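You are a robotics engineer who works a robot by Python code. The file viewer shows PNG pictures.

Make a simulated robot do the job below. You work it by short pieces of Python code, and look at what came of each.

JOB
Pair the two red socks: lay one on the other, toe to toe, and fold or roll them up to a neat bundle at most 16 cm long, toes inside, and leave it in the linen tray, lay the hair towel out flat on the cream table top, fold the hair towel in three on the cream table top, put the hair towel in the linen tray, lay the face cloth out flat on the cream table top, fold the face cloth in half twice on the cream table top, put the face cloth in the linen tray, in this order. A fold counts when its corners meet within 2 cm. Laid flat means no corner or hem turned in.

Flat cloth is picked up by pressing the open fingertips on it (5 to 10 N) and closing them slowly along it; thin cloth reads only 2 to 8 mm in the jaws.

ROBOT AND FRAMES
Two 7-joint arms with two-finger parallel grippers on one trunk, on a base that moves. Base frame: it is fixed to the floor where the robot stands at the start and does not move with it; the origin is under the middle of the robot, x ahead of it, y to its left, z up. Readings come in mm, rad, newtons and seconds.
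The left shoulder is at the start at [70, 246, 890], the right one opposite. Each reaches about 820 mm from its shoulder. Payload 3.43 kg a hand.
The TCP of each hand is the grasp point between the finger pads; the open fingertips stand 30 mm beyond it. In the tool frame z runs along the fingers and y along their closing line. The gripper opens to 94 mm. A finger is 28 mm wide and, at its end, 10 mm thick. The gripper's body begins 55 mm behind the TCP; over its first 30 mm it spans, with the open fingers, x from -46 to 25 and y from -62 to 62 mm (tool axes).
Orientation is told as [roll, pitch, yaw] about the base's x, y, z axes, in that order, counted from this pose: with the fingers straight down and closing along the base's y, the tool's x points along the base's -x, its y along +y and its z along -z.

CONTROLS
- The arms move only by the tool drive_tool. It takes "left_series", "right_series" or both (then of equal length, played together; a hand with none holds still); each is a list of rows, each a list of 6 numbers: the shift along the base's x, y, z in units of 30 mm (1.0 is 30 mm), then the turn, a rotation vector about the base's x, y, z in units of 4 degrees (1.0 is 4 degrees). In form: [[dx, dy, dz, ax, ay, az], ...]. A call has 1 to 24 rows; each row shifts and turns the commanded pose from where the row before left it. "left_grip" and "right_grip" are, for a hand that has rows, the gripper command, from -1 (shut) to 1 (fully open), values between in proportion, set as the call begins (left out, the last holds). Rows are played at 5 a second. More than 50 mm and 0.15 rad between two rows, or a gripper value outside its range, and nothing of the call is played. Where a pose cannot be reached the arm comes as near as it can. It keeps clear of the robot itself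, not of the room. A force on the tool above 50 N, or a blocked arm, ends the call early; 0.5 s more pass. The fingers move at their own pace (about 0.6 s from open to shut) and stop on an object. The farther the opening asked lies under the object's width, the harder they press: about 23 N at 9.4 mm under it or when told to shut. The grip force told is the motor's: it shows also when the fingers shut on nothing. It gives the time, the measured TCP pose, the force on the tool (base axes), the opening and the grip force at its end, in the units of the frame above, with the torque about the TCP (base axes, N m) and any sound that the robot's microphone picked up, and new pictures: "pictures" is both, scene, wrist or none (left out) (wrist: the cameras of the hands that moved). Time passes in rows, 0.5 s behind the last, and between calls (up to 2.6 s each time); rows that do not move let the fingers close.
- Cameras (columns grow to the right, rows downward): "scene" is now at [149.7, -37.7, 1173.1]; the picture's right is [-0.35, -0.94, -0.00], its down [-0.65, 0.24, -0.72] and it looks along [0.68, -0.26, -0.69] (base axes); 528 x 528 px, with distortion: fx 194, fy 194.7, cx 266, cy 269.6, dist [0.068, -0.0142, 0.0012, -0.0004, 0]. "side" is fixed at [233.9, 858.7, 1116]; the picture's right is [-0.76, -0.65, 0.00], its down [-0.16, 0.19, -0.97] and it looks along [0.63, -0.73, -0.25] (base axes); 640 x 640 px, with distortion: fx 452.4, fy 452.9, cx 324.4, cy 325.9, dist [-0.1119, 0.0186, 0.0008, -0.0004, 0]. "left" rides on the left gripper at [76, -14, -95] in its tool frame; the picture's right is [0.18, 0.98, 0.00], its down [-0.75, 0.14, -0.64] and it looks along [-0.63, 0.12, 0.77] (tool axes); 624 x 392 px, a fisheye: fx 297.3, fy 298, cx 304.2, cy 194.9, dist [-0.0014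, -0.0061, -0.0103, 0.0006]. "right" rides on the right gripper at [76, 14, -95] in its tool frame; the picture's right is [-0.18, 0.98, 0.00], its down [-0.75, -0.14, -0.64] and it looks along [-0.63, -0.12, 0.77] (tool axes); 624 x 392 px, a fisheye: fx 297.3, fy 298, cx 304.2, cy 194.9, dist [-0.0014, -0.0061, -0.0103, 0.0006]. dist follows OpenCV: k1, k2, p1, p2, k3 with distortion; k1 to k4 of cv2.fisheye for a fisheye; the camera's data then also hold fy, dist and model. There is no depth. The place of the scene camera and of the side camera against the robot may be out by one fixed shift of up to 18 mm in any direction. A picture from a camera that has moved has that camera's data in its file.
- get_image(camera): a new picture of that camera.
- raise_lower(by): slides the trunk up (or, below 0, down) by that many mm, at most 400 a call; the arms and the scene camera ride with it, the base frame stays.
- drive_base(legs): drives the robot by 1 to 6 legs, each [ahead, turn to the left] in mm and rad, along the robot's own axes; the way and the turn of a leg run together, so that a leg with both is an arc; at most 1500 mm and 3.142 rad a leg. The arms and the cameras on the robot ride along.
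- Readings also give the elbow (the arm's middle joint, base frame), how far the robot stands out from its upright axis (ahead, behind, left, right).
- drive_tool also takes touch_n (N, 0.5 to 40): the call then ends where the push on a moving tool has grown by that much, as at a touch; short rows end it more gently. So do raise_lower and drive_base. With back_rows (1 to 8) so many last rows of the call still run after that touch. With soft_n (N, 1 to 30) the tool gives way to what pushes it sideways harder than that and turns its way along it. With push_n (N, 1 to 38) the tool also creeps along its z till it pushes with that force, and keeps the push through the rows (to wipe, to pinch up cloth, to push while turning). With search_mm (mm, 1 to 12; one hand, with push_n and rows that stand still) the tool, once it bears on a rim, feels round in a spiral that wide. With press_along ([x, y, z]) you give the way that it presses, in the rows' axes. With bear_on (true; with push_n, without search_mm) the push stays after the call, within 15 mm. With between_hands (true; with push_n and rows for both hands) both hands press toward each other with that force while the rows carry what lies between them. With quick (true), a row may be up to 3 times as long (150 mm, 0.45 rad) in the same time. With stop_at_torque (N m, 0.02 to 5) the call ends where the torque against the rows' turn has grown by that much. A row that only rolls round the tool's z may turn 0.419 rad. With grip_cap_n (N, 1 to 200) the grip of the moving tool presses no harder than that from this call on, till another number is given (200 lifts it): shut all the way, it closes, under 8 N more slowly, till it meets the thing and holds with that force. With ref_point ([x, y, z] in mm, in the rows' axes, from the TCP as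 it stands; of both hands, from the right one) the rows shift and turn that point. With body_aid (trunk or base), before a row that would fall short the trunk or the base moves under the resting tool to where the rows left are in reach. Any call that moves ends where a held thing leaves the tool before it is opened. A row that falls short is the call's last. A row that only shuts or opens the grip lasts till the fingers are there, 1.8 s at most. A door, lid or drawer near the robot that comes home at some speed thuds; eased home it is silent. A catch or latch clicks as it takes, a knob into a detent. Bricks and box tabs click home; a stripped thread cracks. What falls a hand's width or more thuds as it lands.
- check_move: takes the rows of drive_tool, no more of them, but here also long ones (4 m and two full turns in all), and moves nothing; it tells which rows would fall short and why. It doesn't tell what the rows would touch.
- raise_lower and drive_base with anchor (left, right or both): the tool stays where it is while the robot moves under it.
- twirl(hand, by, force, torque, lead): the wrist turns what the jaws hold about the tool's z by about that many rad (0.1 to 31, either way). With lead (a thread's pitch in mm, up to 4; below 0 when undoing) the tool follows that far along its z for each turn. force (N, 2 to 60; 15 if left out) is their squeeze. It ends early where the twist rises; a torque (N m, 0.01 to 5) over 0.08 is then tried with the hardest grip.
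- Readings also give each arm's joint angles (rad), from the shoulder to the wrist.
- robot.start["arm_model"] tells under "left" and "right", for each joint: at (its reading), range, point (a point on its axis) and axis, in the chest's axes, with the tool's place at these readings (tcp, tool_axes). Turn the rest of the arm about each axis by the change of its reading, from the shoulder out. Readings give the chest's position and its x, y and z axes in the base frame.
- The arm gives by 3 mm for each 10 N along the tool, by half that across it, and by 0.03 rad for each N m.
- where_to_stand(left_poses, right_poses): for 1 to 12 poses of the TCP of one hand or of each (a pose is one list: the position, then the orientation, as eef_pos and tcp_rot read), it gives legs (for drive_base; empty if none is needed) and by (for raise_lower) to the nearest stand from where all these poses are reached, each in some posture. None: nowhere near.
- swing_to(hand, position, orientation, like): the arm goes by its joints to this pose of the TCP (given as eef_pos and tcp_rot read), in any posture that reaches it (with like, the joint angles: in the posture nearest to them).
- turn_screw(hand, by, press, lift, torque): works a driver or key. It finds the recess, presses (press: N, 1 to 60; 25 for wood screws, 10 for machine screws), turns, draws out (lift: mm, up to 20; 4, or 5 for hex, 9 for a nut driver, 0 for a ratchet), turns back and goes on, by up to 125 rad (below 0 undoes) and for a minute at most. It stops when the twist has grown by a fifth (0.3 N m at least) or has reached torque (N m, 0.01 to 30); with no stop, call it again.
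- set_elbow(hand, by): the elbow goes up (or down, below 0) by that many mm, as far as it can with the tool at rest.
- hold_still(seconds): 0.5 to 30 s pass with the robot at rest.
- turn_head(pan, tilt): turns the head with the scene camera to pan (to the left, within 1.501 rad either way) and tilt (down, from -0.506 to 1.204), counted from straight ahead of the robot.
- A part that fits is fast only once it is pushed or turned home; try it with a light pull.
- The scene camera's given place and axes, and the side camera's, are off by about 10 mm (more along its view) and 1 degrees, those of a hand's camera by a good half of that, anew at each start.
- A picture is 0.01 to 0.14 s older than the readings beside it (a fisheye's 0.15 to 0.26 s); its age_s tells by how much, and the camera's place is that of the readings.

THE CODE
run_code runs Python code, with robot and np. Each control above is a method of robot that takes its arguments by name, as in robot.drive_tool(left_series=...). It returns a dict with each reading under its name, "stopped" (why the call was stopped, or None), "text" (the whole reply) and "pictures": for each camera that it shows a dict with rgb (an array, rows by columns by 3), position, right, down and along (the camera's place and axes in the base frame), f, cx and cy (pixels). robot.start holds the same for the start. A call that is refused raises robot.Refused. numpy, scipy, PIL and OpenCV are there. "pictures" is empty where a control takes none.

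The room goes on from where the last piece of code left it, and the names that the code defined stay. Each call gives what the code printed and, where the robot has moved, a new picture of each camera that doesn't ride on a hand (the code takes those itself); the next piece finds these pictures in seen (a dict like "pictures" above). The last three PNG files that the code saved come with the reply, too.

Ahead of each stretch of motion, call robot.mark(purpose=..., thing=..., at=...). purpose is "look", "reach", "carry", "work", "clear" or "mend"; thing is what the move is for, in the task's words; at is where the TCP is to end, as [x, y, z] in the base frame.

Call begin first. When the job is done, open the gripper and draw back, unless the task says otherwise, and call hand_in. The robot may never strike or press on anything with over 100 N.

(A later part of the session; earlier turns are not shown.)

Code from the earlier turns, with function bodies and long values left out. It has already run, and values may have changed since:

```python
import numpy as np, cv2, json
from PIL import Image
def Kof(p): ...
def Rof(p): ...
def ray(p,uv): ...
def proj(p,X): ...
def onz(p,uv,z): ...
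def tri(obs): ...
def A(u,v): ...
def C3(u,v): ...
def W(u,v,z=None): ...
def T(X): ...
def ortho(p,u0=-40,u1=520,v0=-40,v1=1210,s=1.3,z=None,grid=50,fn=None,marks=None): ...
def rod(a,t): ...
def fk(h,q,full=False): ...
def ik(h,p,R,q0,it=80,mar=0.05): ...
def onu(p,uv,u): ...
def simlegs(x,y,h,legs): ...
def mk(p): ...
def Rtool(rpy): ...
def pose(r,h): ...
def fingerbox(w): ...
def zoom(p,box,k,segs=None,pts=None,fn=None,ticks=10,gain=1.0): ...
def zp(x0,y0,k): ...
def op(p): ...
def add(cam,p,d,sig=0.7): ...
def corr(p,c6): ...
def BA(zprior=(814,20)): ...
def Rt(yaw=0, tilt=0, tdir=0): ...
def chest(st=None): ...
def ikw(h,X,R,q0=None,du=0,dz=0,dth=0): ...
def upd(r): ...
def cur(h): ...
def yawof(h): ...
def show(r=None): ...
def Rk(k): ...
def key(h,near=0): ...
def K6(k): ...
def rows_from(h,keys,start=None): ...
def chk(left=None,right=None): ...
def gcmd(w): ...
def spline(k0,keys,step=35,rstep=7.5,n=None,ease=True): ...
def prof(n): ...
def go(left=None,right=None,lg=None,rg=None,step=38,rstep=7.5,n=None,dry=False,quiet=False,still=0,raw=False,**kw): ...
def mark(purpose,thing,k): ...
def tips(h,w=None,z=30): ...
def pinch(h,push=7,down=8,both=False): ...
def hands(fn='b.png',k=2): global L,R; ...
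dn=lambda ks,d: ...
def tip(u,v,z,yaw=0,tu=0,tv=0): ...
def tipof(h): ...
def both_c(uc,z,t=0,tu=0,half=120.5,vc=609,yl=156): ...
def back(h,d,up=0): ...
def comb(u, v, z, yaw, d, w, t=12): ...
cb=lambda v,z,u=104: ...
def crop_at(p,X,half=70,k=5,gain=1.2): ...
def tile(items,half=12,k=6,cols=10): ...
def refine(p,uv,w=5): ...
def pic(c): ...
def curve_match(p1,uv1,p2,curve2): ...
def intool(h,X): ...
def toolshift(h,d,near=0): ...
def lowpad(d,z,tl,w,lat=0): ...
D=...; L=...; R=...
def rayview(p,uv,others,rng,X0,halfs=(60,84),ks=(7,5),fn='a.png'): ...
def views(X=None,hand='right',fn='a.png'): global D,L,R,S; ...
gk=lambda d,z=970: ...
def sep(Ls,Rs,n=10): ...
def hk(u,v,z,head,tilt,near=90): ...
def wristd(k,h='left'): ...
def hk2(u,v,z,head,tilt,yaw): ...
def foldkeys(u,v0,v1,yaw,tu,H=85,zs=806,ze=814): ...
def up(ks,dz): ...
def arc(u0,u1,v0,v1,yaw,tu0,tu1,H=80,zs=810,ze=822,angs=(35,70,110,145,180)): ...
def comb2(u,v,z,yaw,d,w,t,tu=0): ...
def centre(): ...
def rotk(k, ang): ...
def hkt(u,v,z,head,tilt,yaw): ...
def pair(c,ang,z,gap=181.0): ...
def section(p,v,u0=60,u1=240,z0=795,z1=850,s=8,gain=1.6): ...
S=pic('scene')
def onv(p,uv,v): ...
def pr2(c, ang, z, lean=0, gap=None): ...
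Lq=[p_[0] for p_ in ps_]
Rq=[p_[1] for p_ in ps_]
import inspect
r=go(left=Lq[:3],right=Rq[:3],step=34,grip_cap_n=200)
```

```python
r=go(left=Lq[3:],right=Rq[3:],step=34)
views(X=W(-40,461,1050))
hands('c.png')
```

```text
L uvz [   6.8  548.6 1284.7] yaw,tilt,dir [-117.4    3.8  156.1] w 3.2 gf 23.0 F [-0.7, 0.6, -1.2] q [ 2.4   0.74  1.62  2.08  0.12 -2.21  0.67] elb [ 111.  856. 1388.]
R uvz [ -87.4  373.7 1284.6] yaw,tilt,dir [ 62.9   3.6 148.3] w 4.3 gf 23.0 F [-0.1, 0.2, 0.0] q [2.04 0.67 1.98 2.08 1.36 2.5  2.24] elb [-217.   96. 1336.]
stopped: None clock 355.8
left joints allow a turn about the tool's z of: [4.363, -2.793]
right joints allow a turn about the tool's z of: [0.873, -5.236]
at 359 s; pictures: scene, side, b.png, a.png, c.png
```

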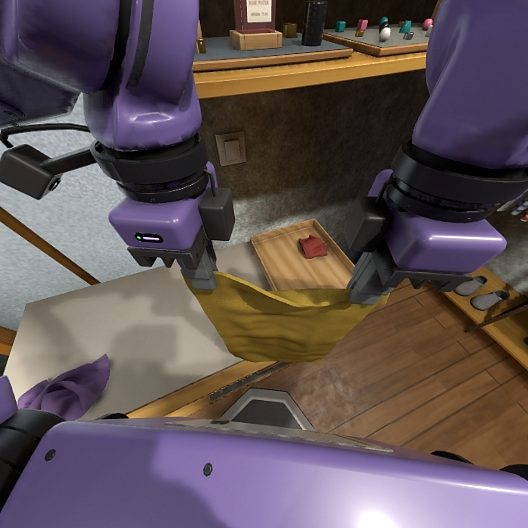

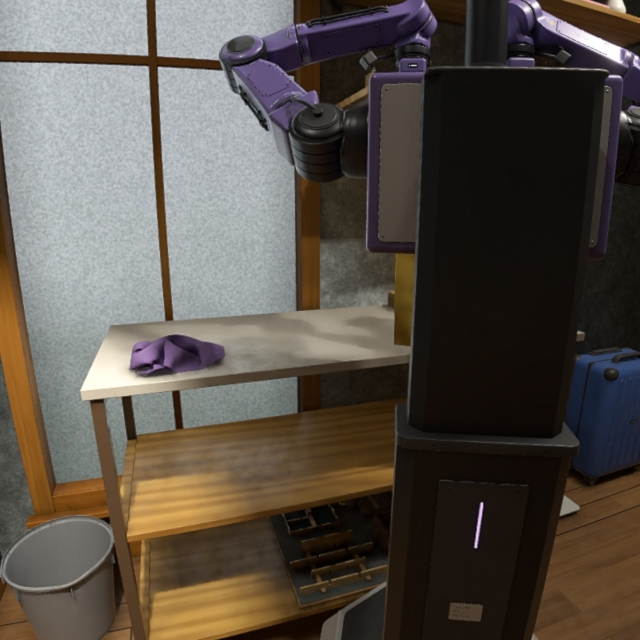

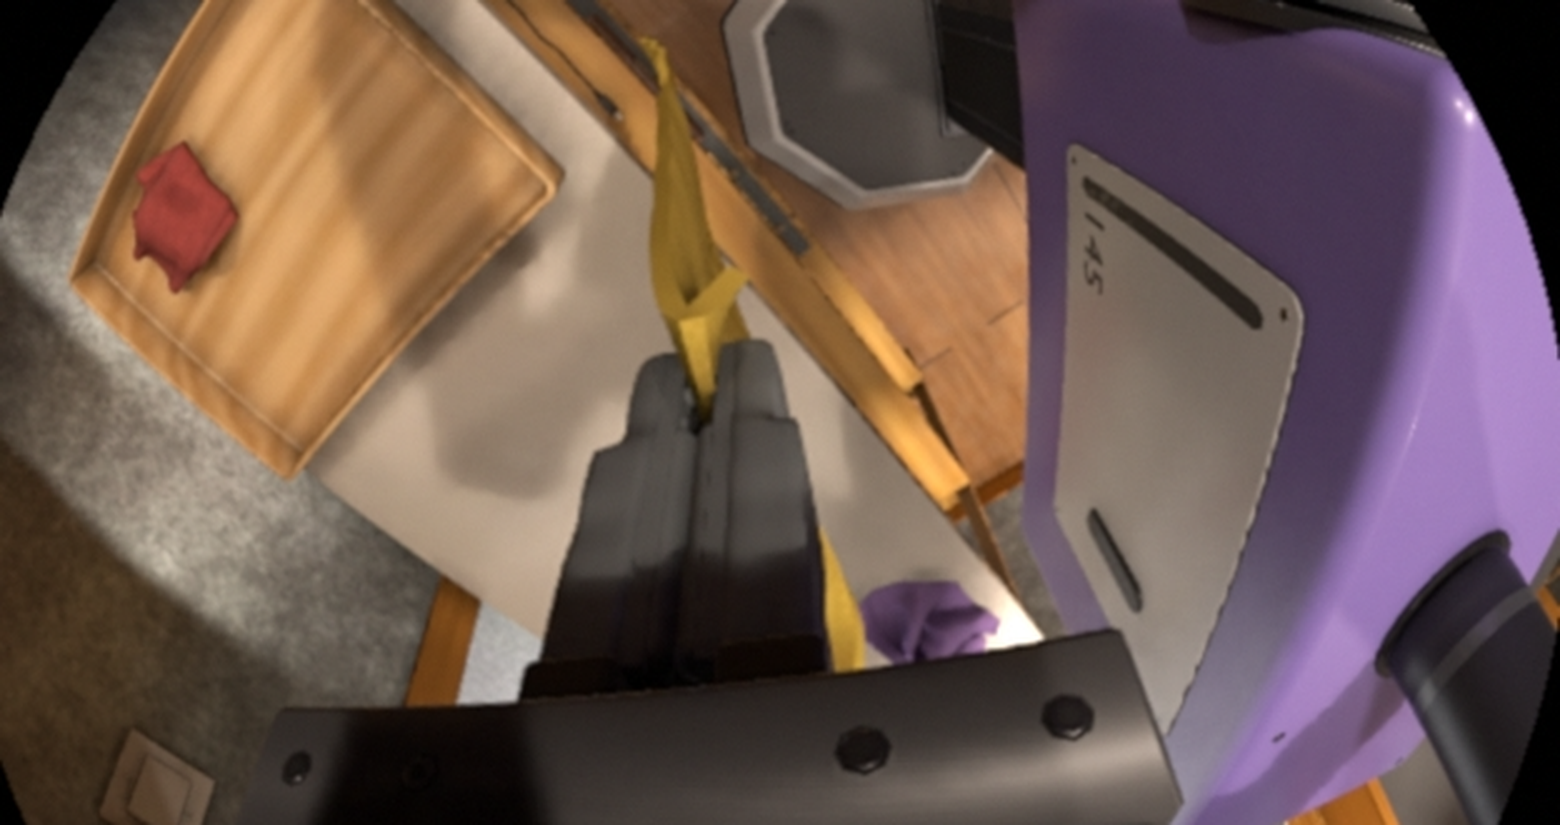

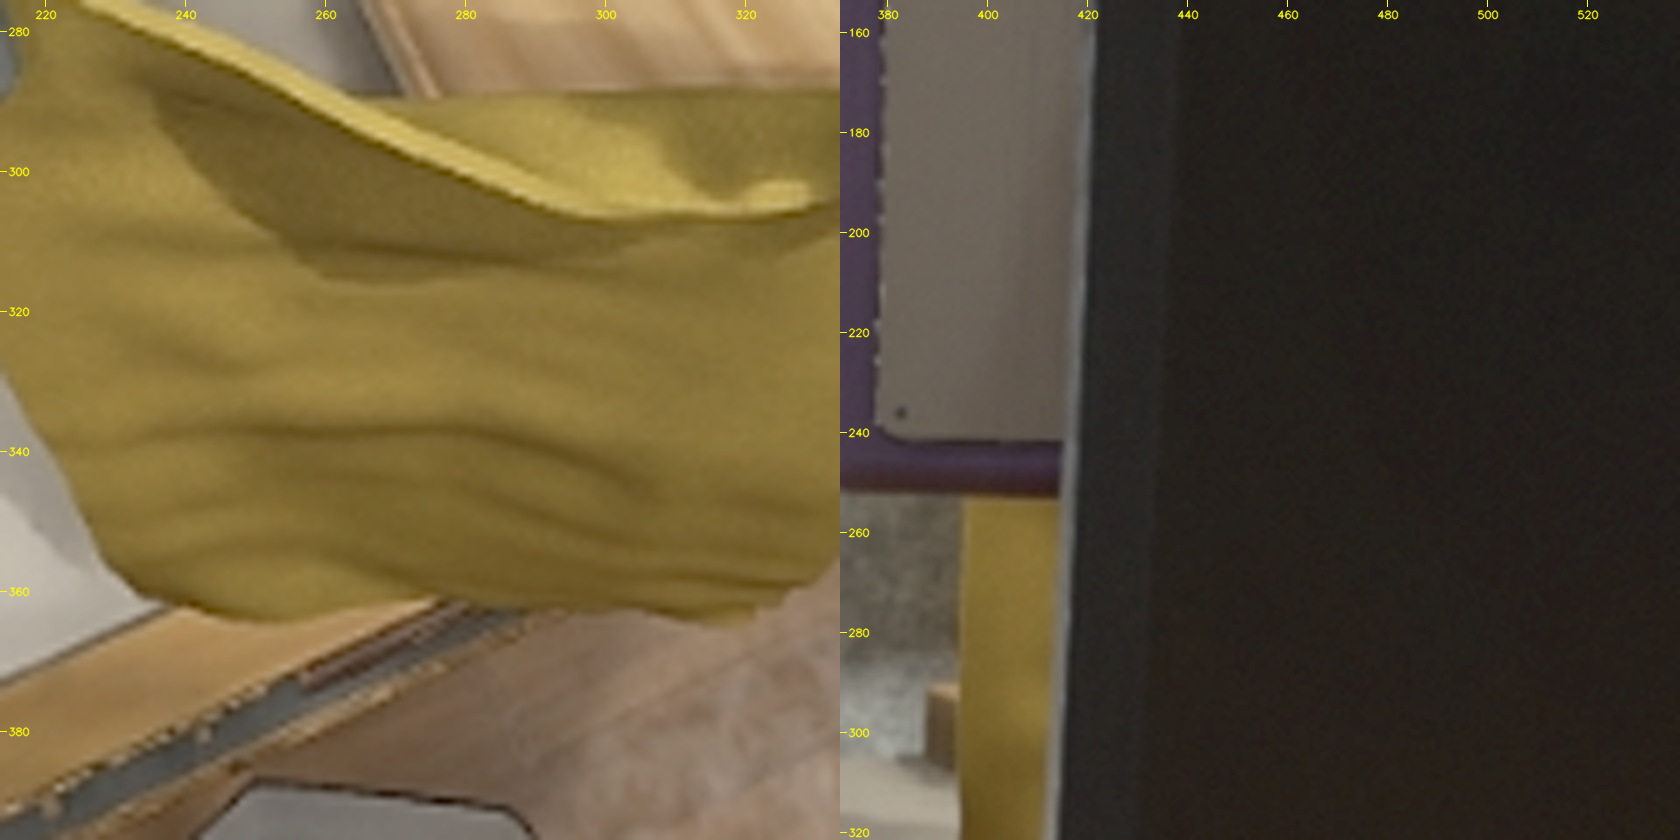

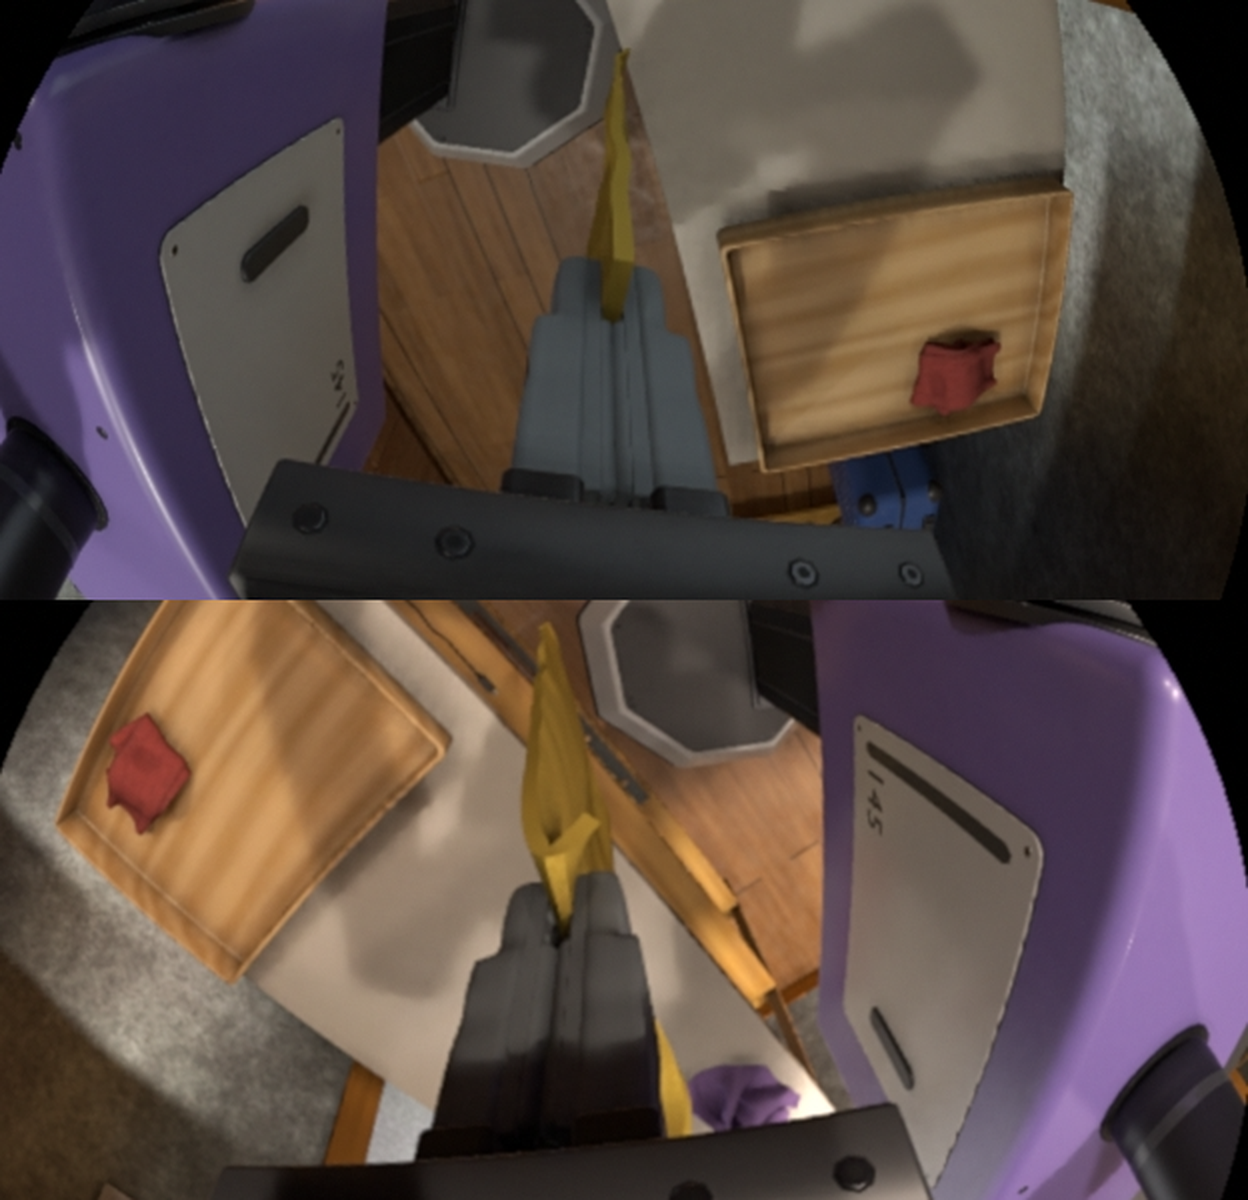

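```python
mark('mend','hair towel',pr2((-8,589),0,1285)[0])
r=upd(robot.drive_base(legs=[[0,0.48]]));show(r)
views(X=W(-8,589,1050))
hands('c.png')
print(centre())
```

```text
L uvz [  -7.1  685.1 1284.4] yaw,tilt,dir [-90.    4.  179.2] w 3.2 gf 23.0 F [-0.4, 0.2, -0.6] q [ 2.4   0.74  1.61  2.08  0.13 -2.22  0.67] elb [ -55. 1005. 1388.]
R uvz [  -8.5  490.  1284.2] yaw,tilt,dir [  90.1    4.1 -179.9] w 4.3 gf 23.0 F [-0.2, -0.1, -0.8] q [2.04 0.66 1.98 2.08 1.36 2.51 2.23] elb [   2.  183. 1336.]
stopped: None clock 360.8
(array([-284.43904271,  586.97491879]), np.float64(-0.06372033233156423))
at 363 s; pictures: scene, side, b.png, a.png, c.png
```

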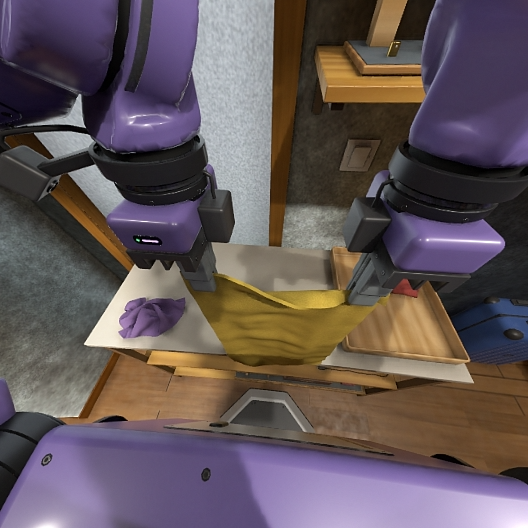

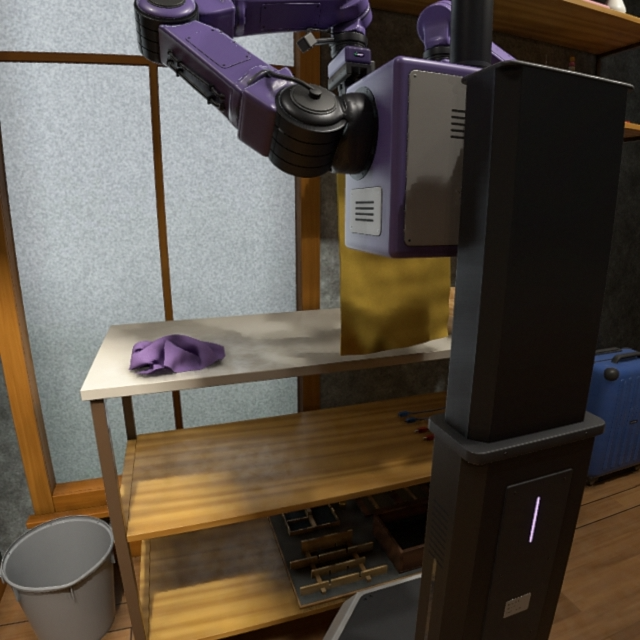

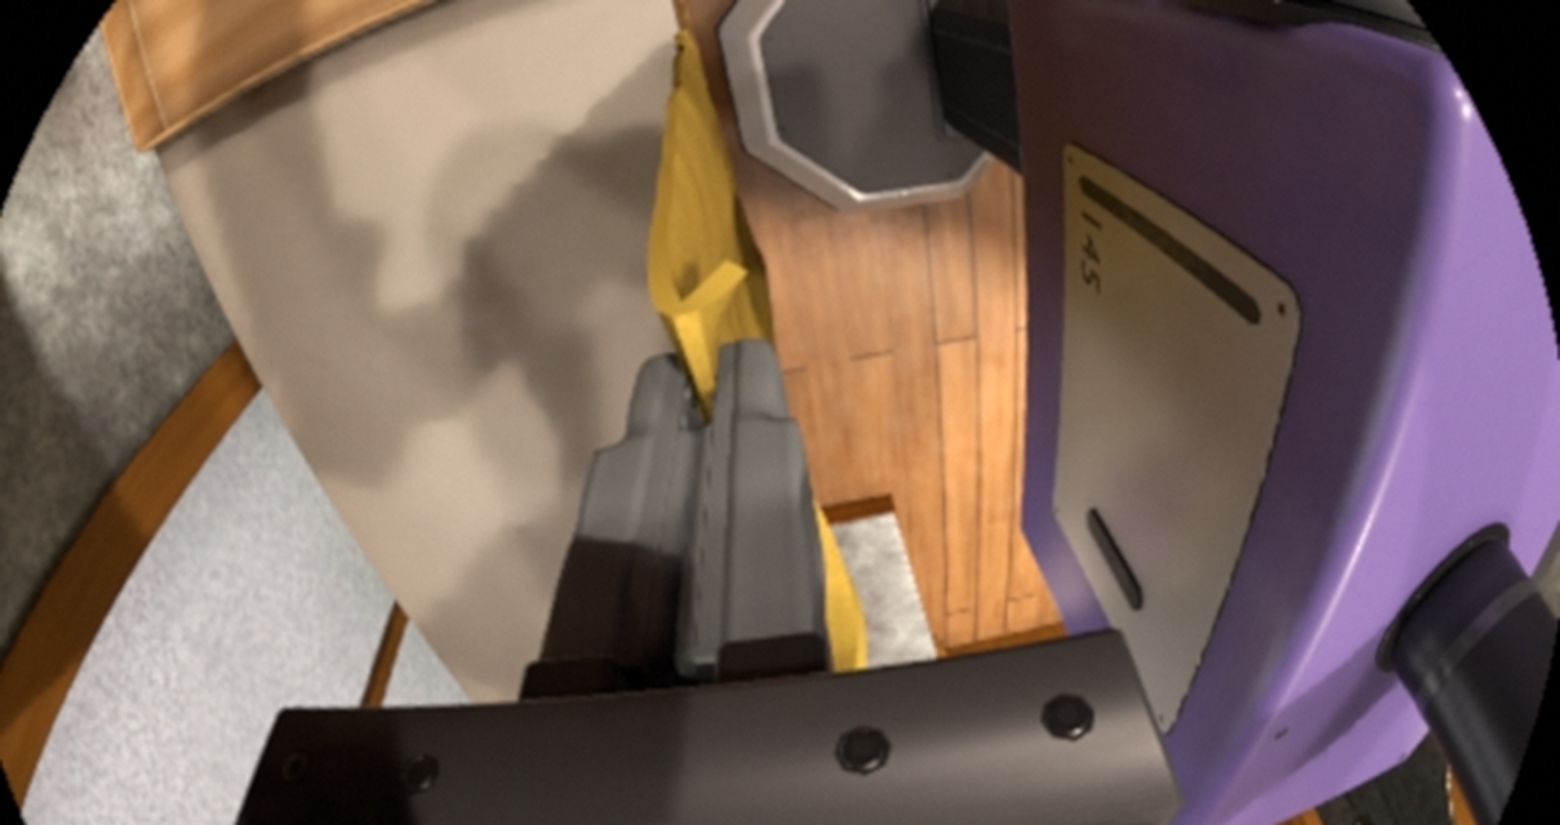

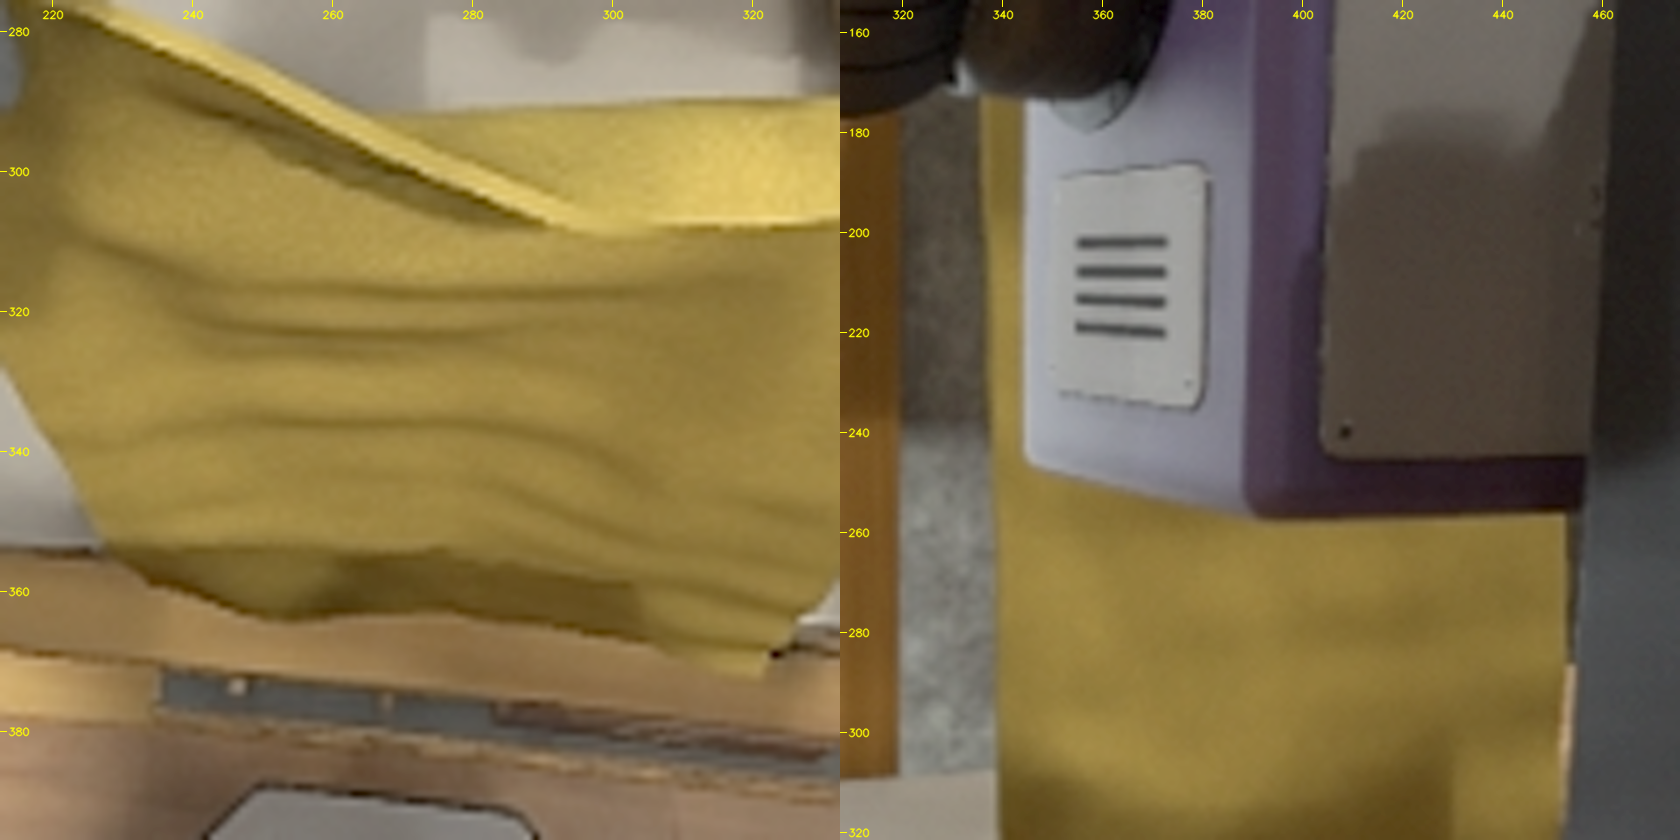

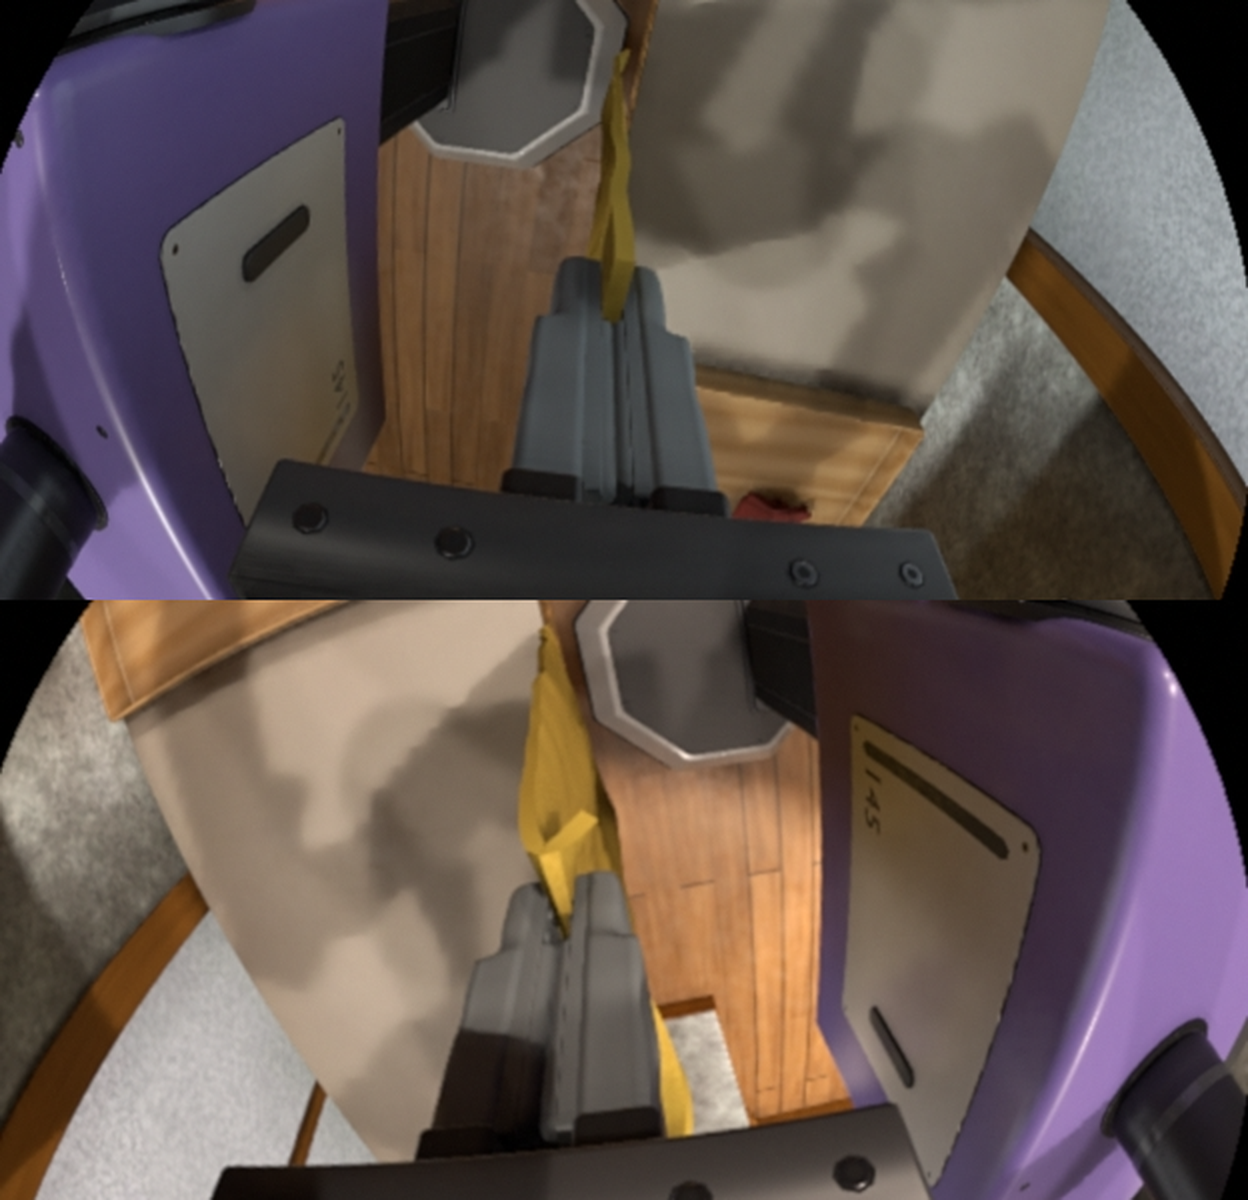

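```python
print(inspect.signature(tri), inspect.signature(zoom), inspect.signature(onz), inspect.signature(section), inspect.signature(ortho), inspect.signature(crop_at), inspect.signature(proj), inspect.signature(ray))
def front(p,u,v0,v1,z0,z1,s=2,grid=50):
    vs=np.arange(v1,v0,-1/s);zs=np.arange(z1,z0,-1/s)
    VV,ZZ=np.meshgrid(vs,zs)
    P=np.stack([W(u,0,0)+0*VV[...,None]])[0]+VV[...,None]*(W(0,1,0)-W(0,0,0))+ZZ[...,None]*np.array([0,0,1.])
    px=np.array(proj(p,P.reshape(-1,3))).reshape(VV.shape+(2,)).astype(np.float32)
    im=cv2.remap(p['rgb'],px[...,0],px[...,1],cv2.INTER_CUBIC)
    im=np.ascontiguousarray(im)
    for v in range(int(np.ceil(v0/grid)*grid),int(v1),grid):
        x=int((v1-v)*s);cv2.line(im,(x,0),(x,8),(0,255,255),1);cv2.putText(im,str(v),(x-12,20),0,0.4,(0,255,255),1)
    for z in range(int(np.ceil(z0/grid)*grid),int(z1),grid):
        y=int((z1-z)*s);cv2.line(im,(0,y),(8,y),(0,255,255),1);cv2.putText(im,str(z),(10,y+4),0,0.4,(0,255,255),1)
    return im
Image.fromarray(np.hstack([front(S,-5,400,780,780,1330),front(D,-5,400,780,780,1330)])).save('a.png')
Image.fromarray(S['rgb'][230:390,160:420]).resize((1560,960),Image.LANCZOS).save('b.png')
```

```text
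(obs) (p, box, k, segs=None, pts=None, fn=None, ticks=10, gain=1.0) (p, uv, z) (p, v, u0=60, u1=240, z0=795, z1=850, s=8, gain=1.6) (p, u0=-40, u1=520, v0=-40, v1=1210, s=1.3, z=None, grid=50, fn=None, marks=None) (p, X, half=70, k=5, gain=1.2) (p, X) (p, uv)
at 363 s; pictures: a.png, b.png
```

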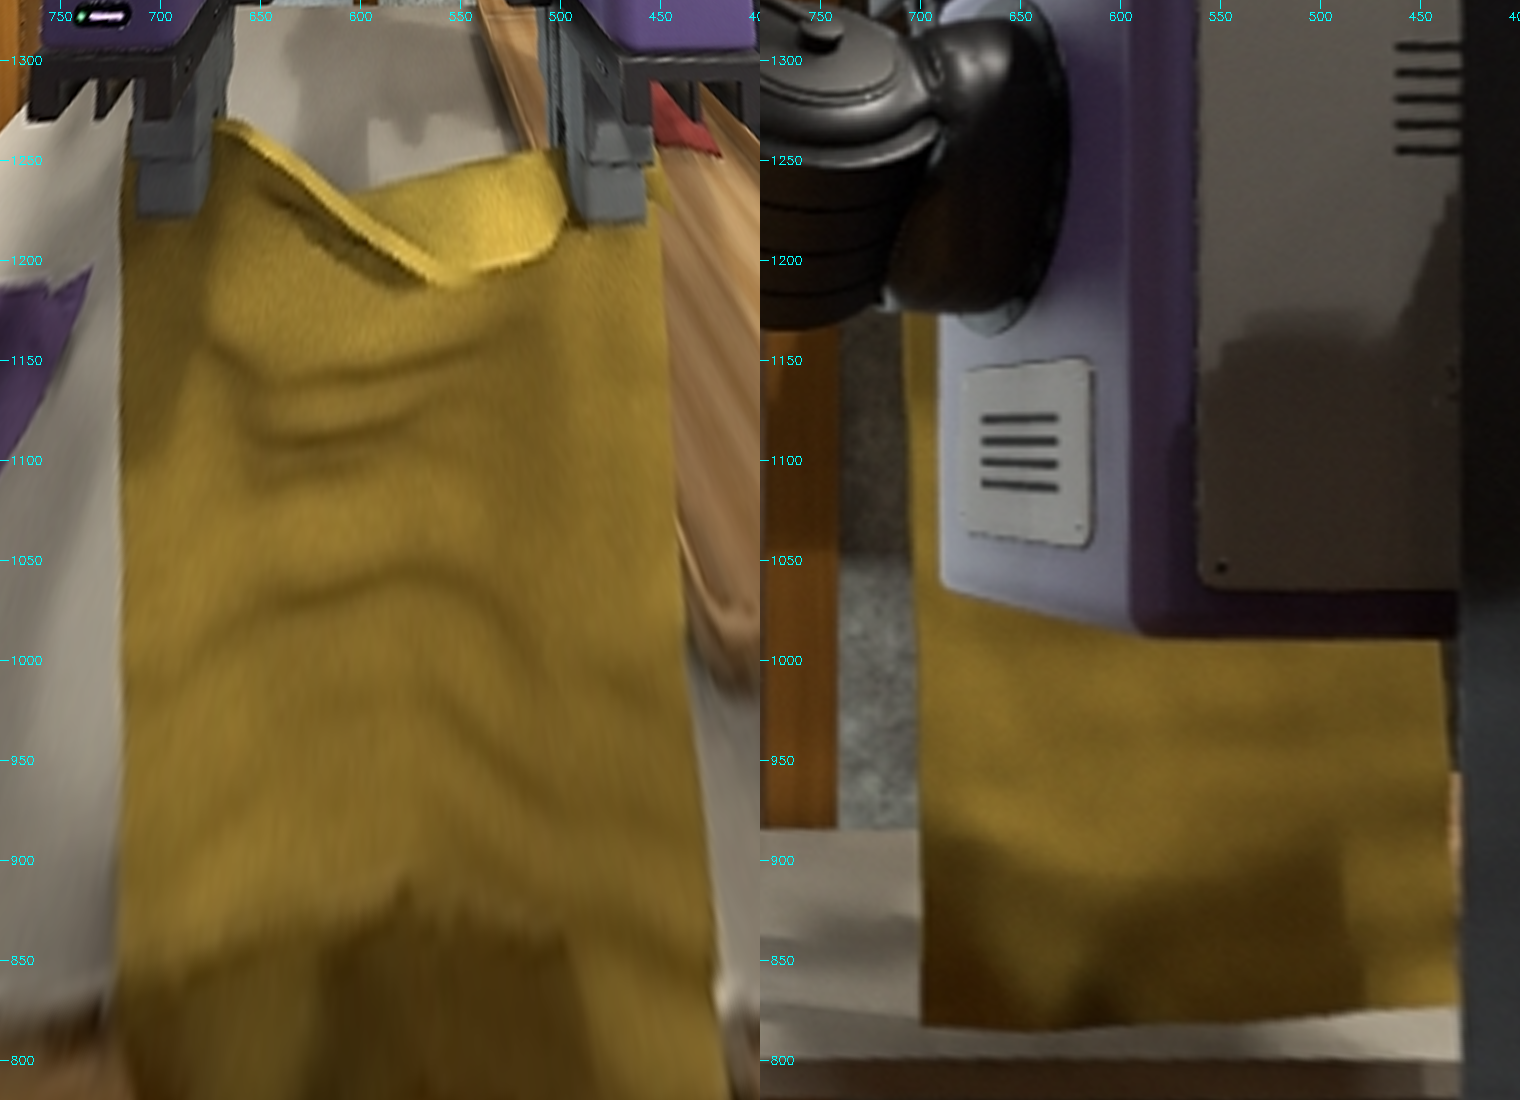

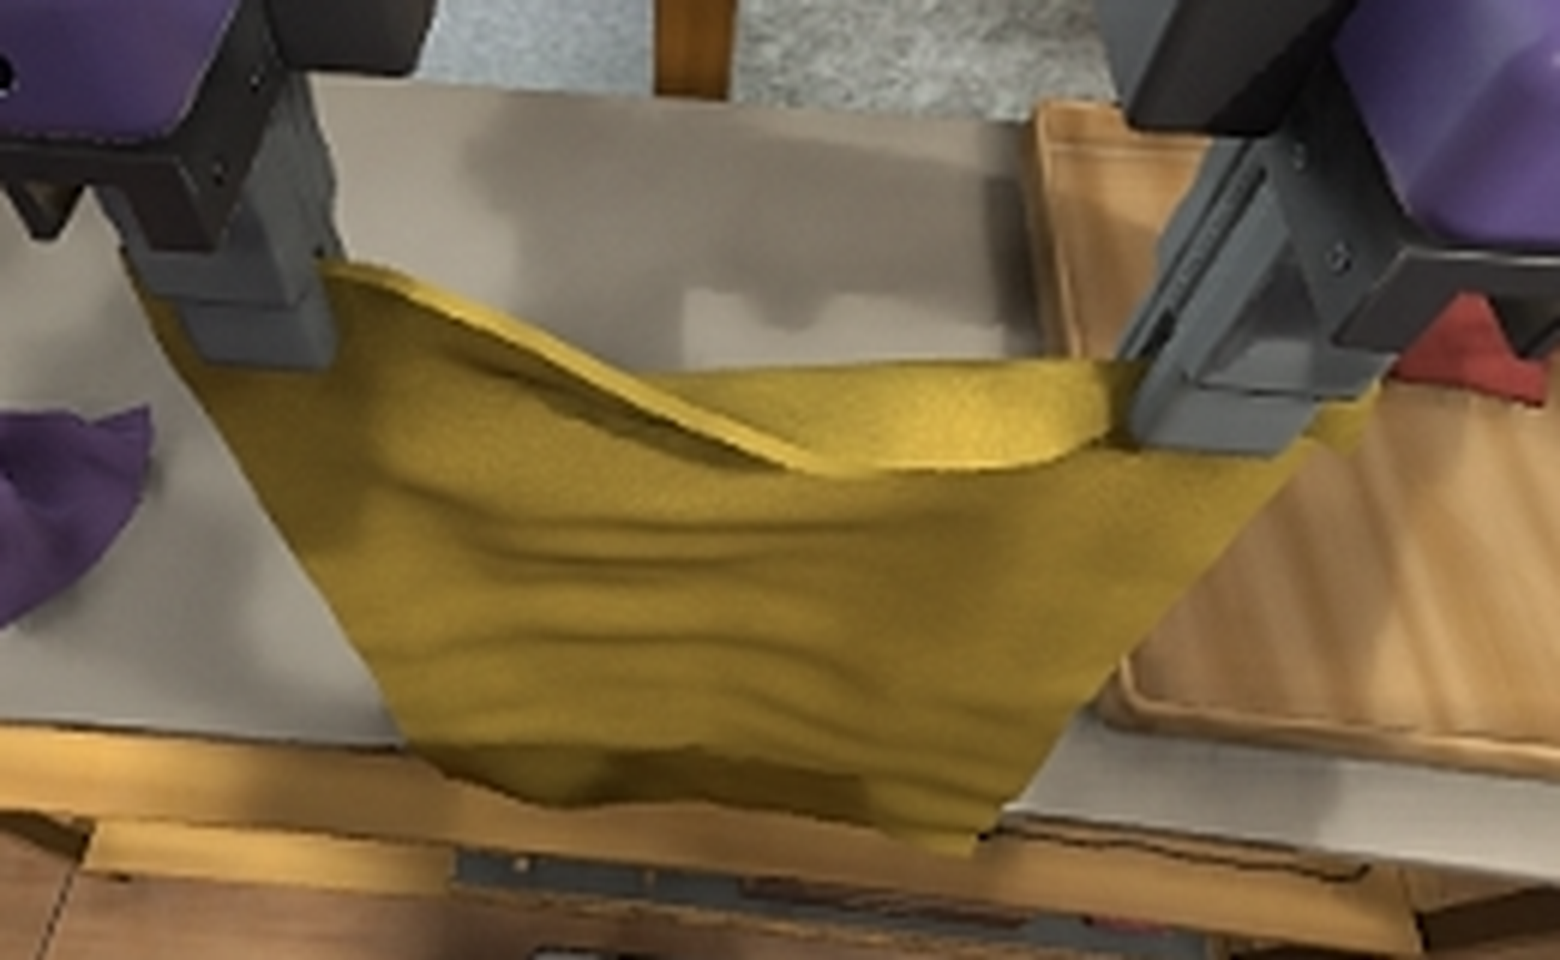

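```python
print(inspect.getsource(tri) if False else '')
try:
    X=tri([(L,(312.5,26)),(D,(341,354.5))]);print('left bottom',X if np.ndim(X)==1 else X)
except Exception as e: print(e)
try:
    X=tri([(R,(273,13.5)),(S,(322.5,372.5))]);print('right bottom',X)
except Exception as e: print(e)
def pr3(c,z,lean,du=0,dz=0,gap=197.5):
    a,b=pr2(c,0,z,lean,gap);a=a.copy();b=b.copy();a[0]+=du/2;b[0]-=du/2;a[2]+=dz/2;b[2]-=dz/2;return a,b
ps=[pr3((-28,589),1270,-8,0,6),pr3((-28,589),1190,-10,0,12),pr3((90,589),1100,0,6,10),pr3((210,589),1000,0,10,6),pr3((330,589),920,8,12,2),pr3((412,589),880,20,12,0)]
Lq=[p[0] for p in ps];Rq=[p[1] for p in ps]
chk(Lq,Rq);
```

```text
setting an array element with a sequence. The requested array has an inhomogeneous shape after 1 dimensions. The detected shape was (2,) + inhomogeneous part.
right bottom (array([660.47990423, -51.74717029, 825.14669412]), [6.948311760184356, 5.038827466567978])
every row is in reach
at 363 s; pictures: scene, side
```

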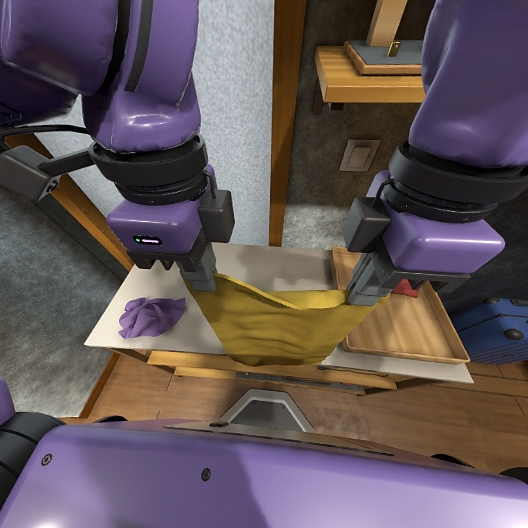

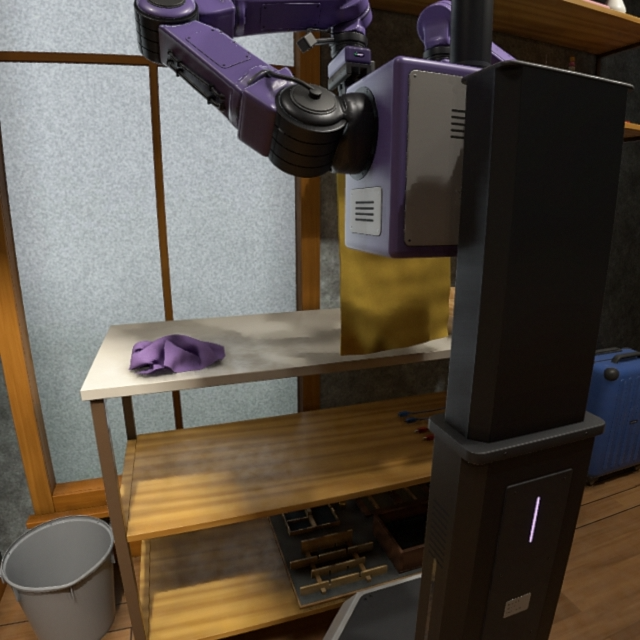

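```python
for ob in ([(L,(312.5,26)),(D,(341,354.5))],[(R,(273,13.5)),(S,(322.5,372.5))],[(L,(312.5,26)),(S,(232,358))]):
    X,e=tri(ob);print(T(X).round(0),np.round(e,1))
```

```text
[-19. 700. 821.] [0.2 0.2]
[-16. 441. 825.] [6.9 5. ]
[-19. 703. 851.] [0. 0.]
at 363 s; pictures: none, as the robot has not moved
```

```python
ps=[pr3((-14,589),1190,-8,0,4,196),pr3((90,589),1100,0,3,4,196),pr3((210,589),1000,0,5,3,196),pr3((330,589),920,8,6,1,196),pr3((412,589),880,20,6,0,196)]
Lq=[p[0] for p in ps];Rq=[p[1] for p in ps]
r=go(left=Lq,right=Rq,step=30,dry=True)
if 'every row' in r['text']:
    mark('mend','hair towel',Lq[-1])
    r=go(left=Lq,right=Rq,step=30)
    views(X=W(230,580,800))
    hands('b.png')
    ortho(S,-20,480,400,780,2.5,803,50,'c.png');
```

```text
23 rows: every row is in reach
L uvz [412.6 688.3 879. ] yaw,tilt,dir [-90.3  20.1   0.1] w 3.2 gf 23.1 F [-1.2, -0.3, -0.3] q [ 1.35  0.17  1.46  0.78 -1.52 -1.22 -0.52] elb [  70.  854. 1145.]
R uvz [407.  490.1 880.6] yaw,tilt,dir [90.  19.9  0.5] w 4.3 gf 22.4 F [1.1, 0.9, 0.1] q [1.3  0.19 1.58 0.83 0.8  1.28 1.95] elb [  66.  313. 1134.]
stopped: None clock 368.6
left joints allow a turn about the tool's z of: [2.443, -3.491]
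right joints allow a turn about the tool's z of: [1.396, -5.061]
at 369 s; pictures: scene, side, a.png, b.png, c.png
```

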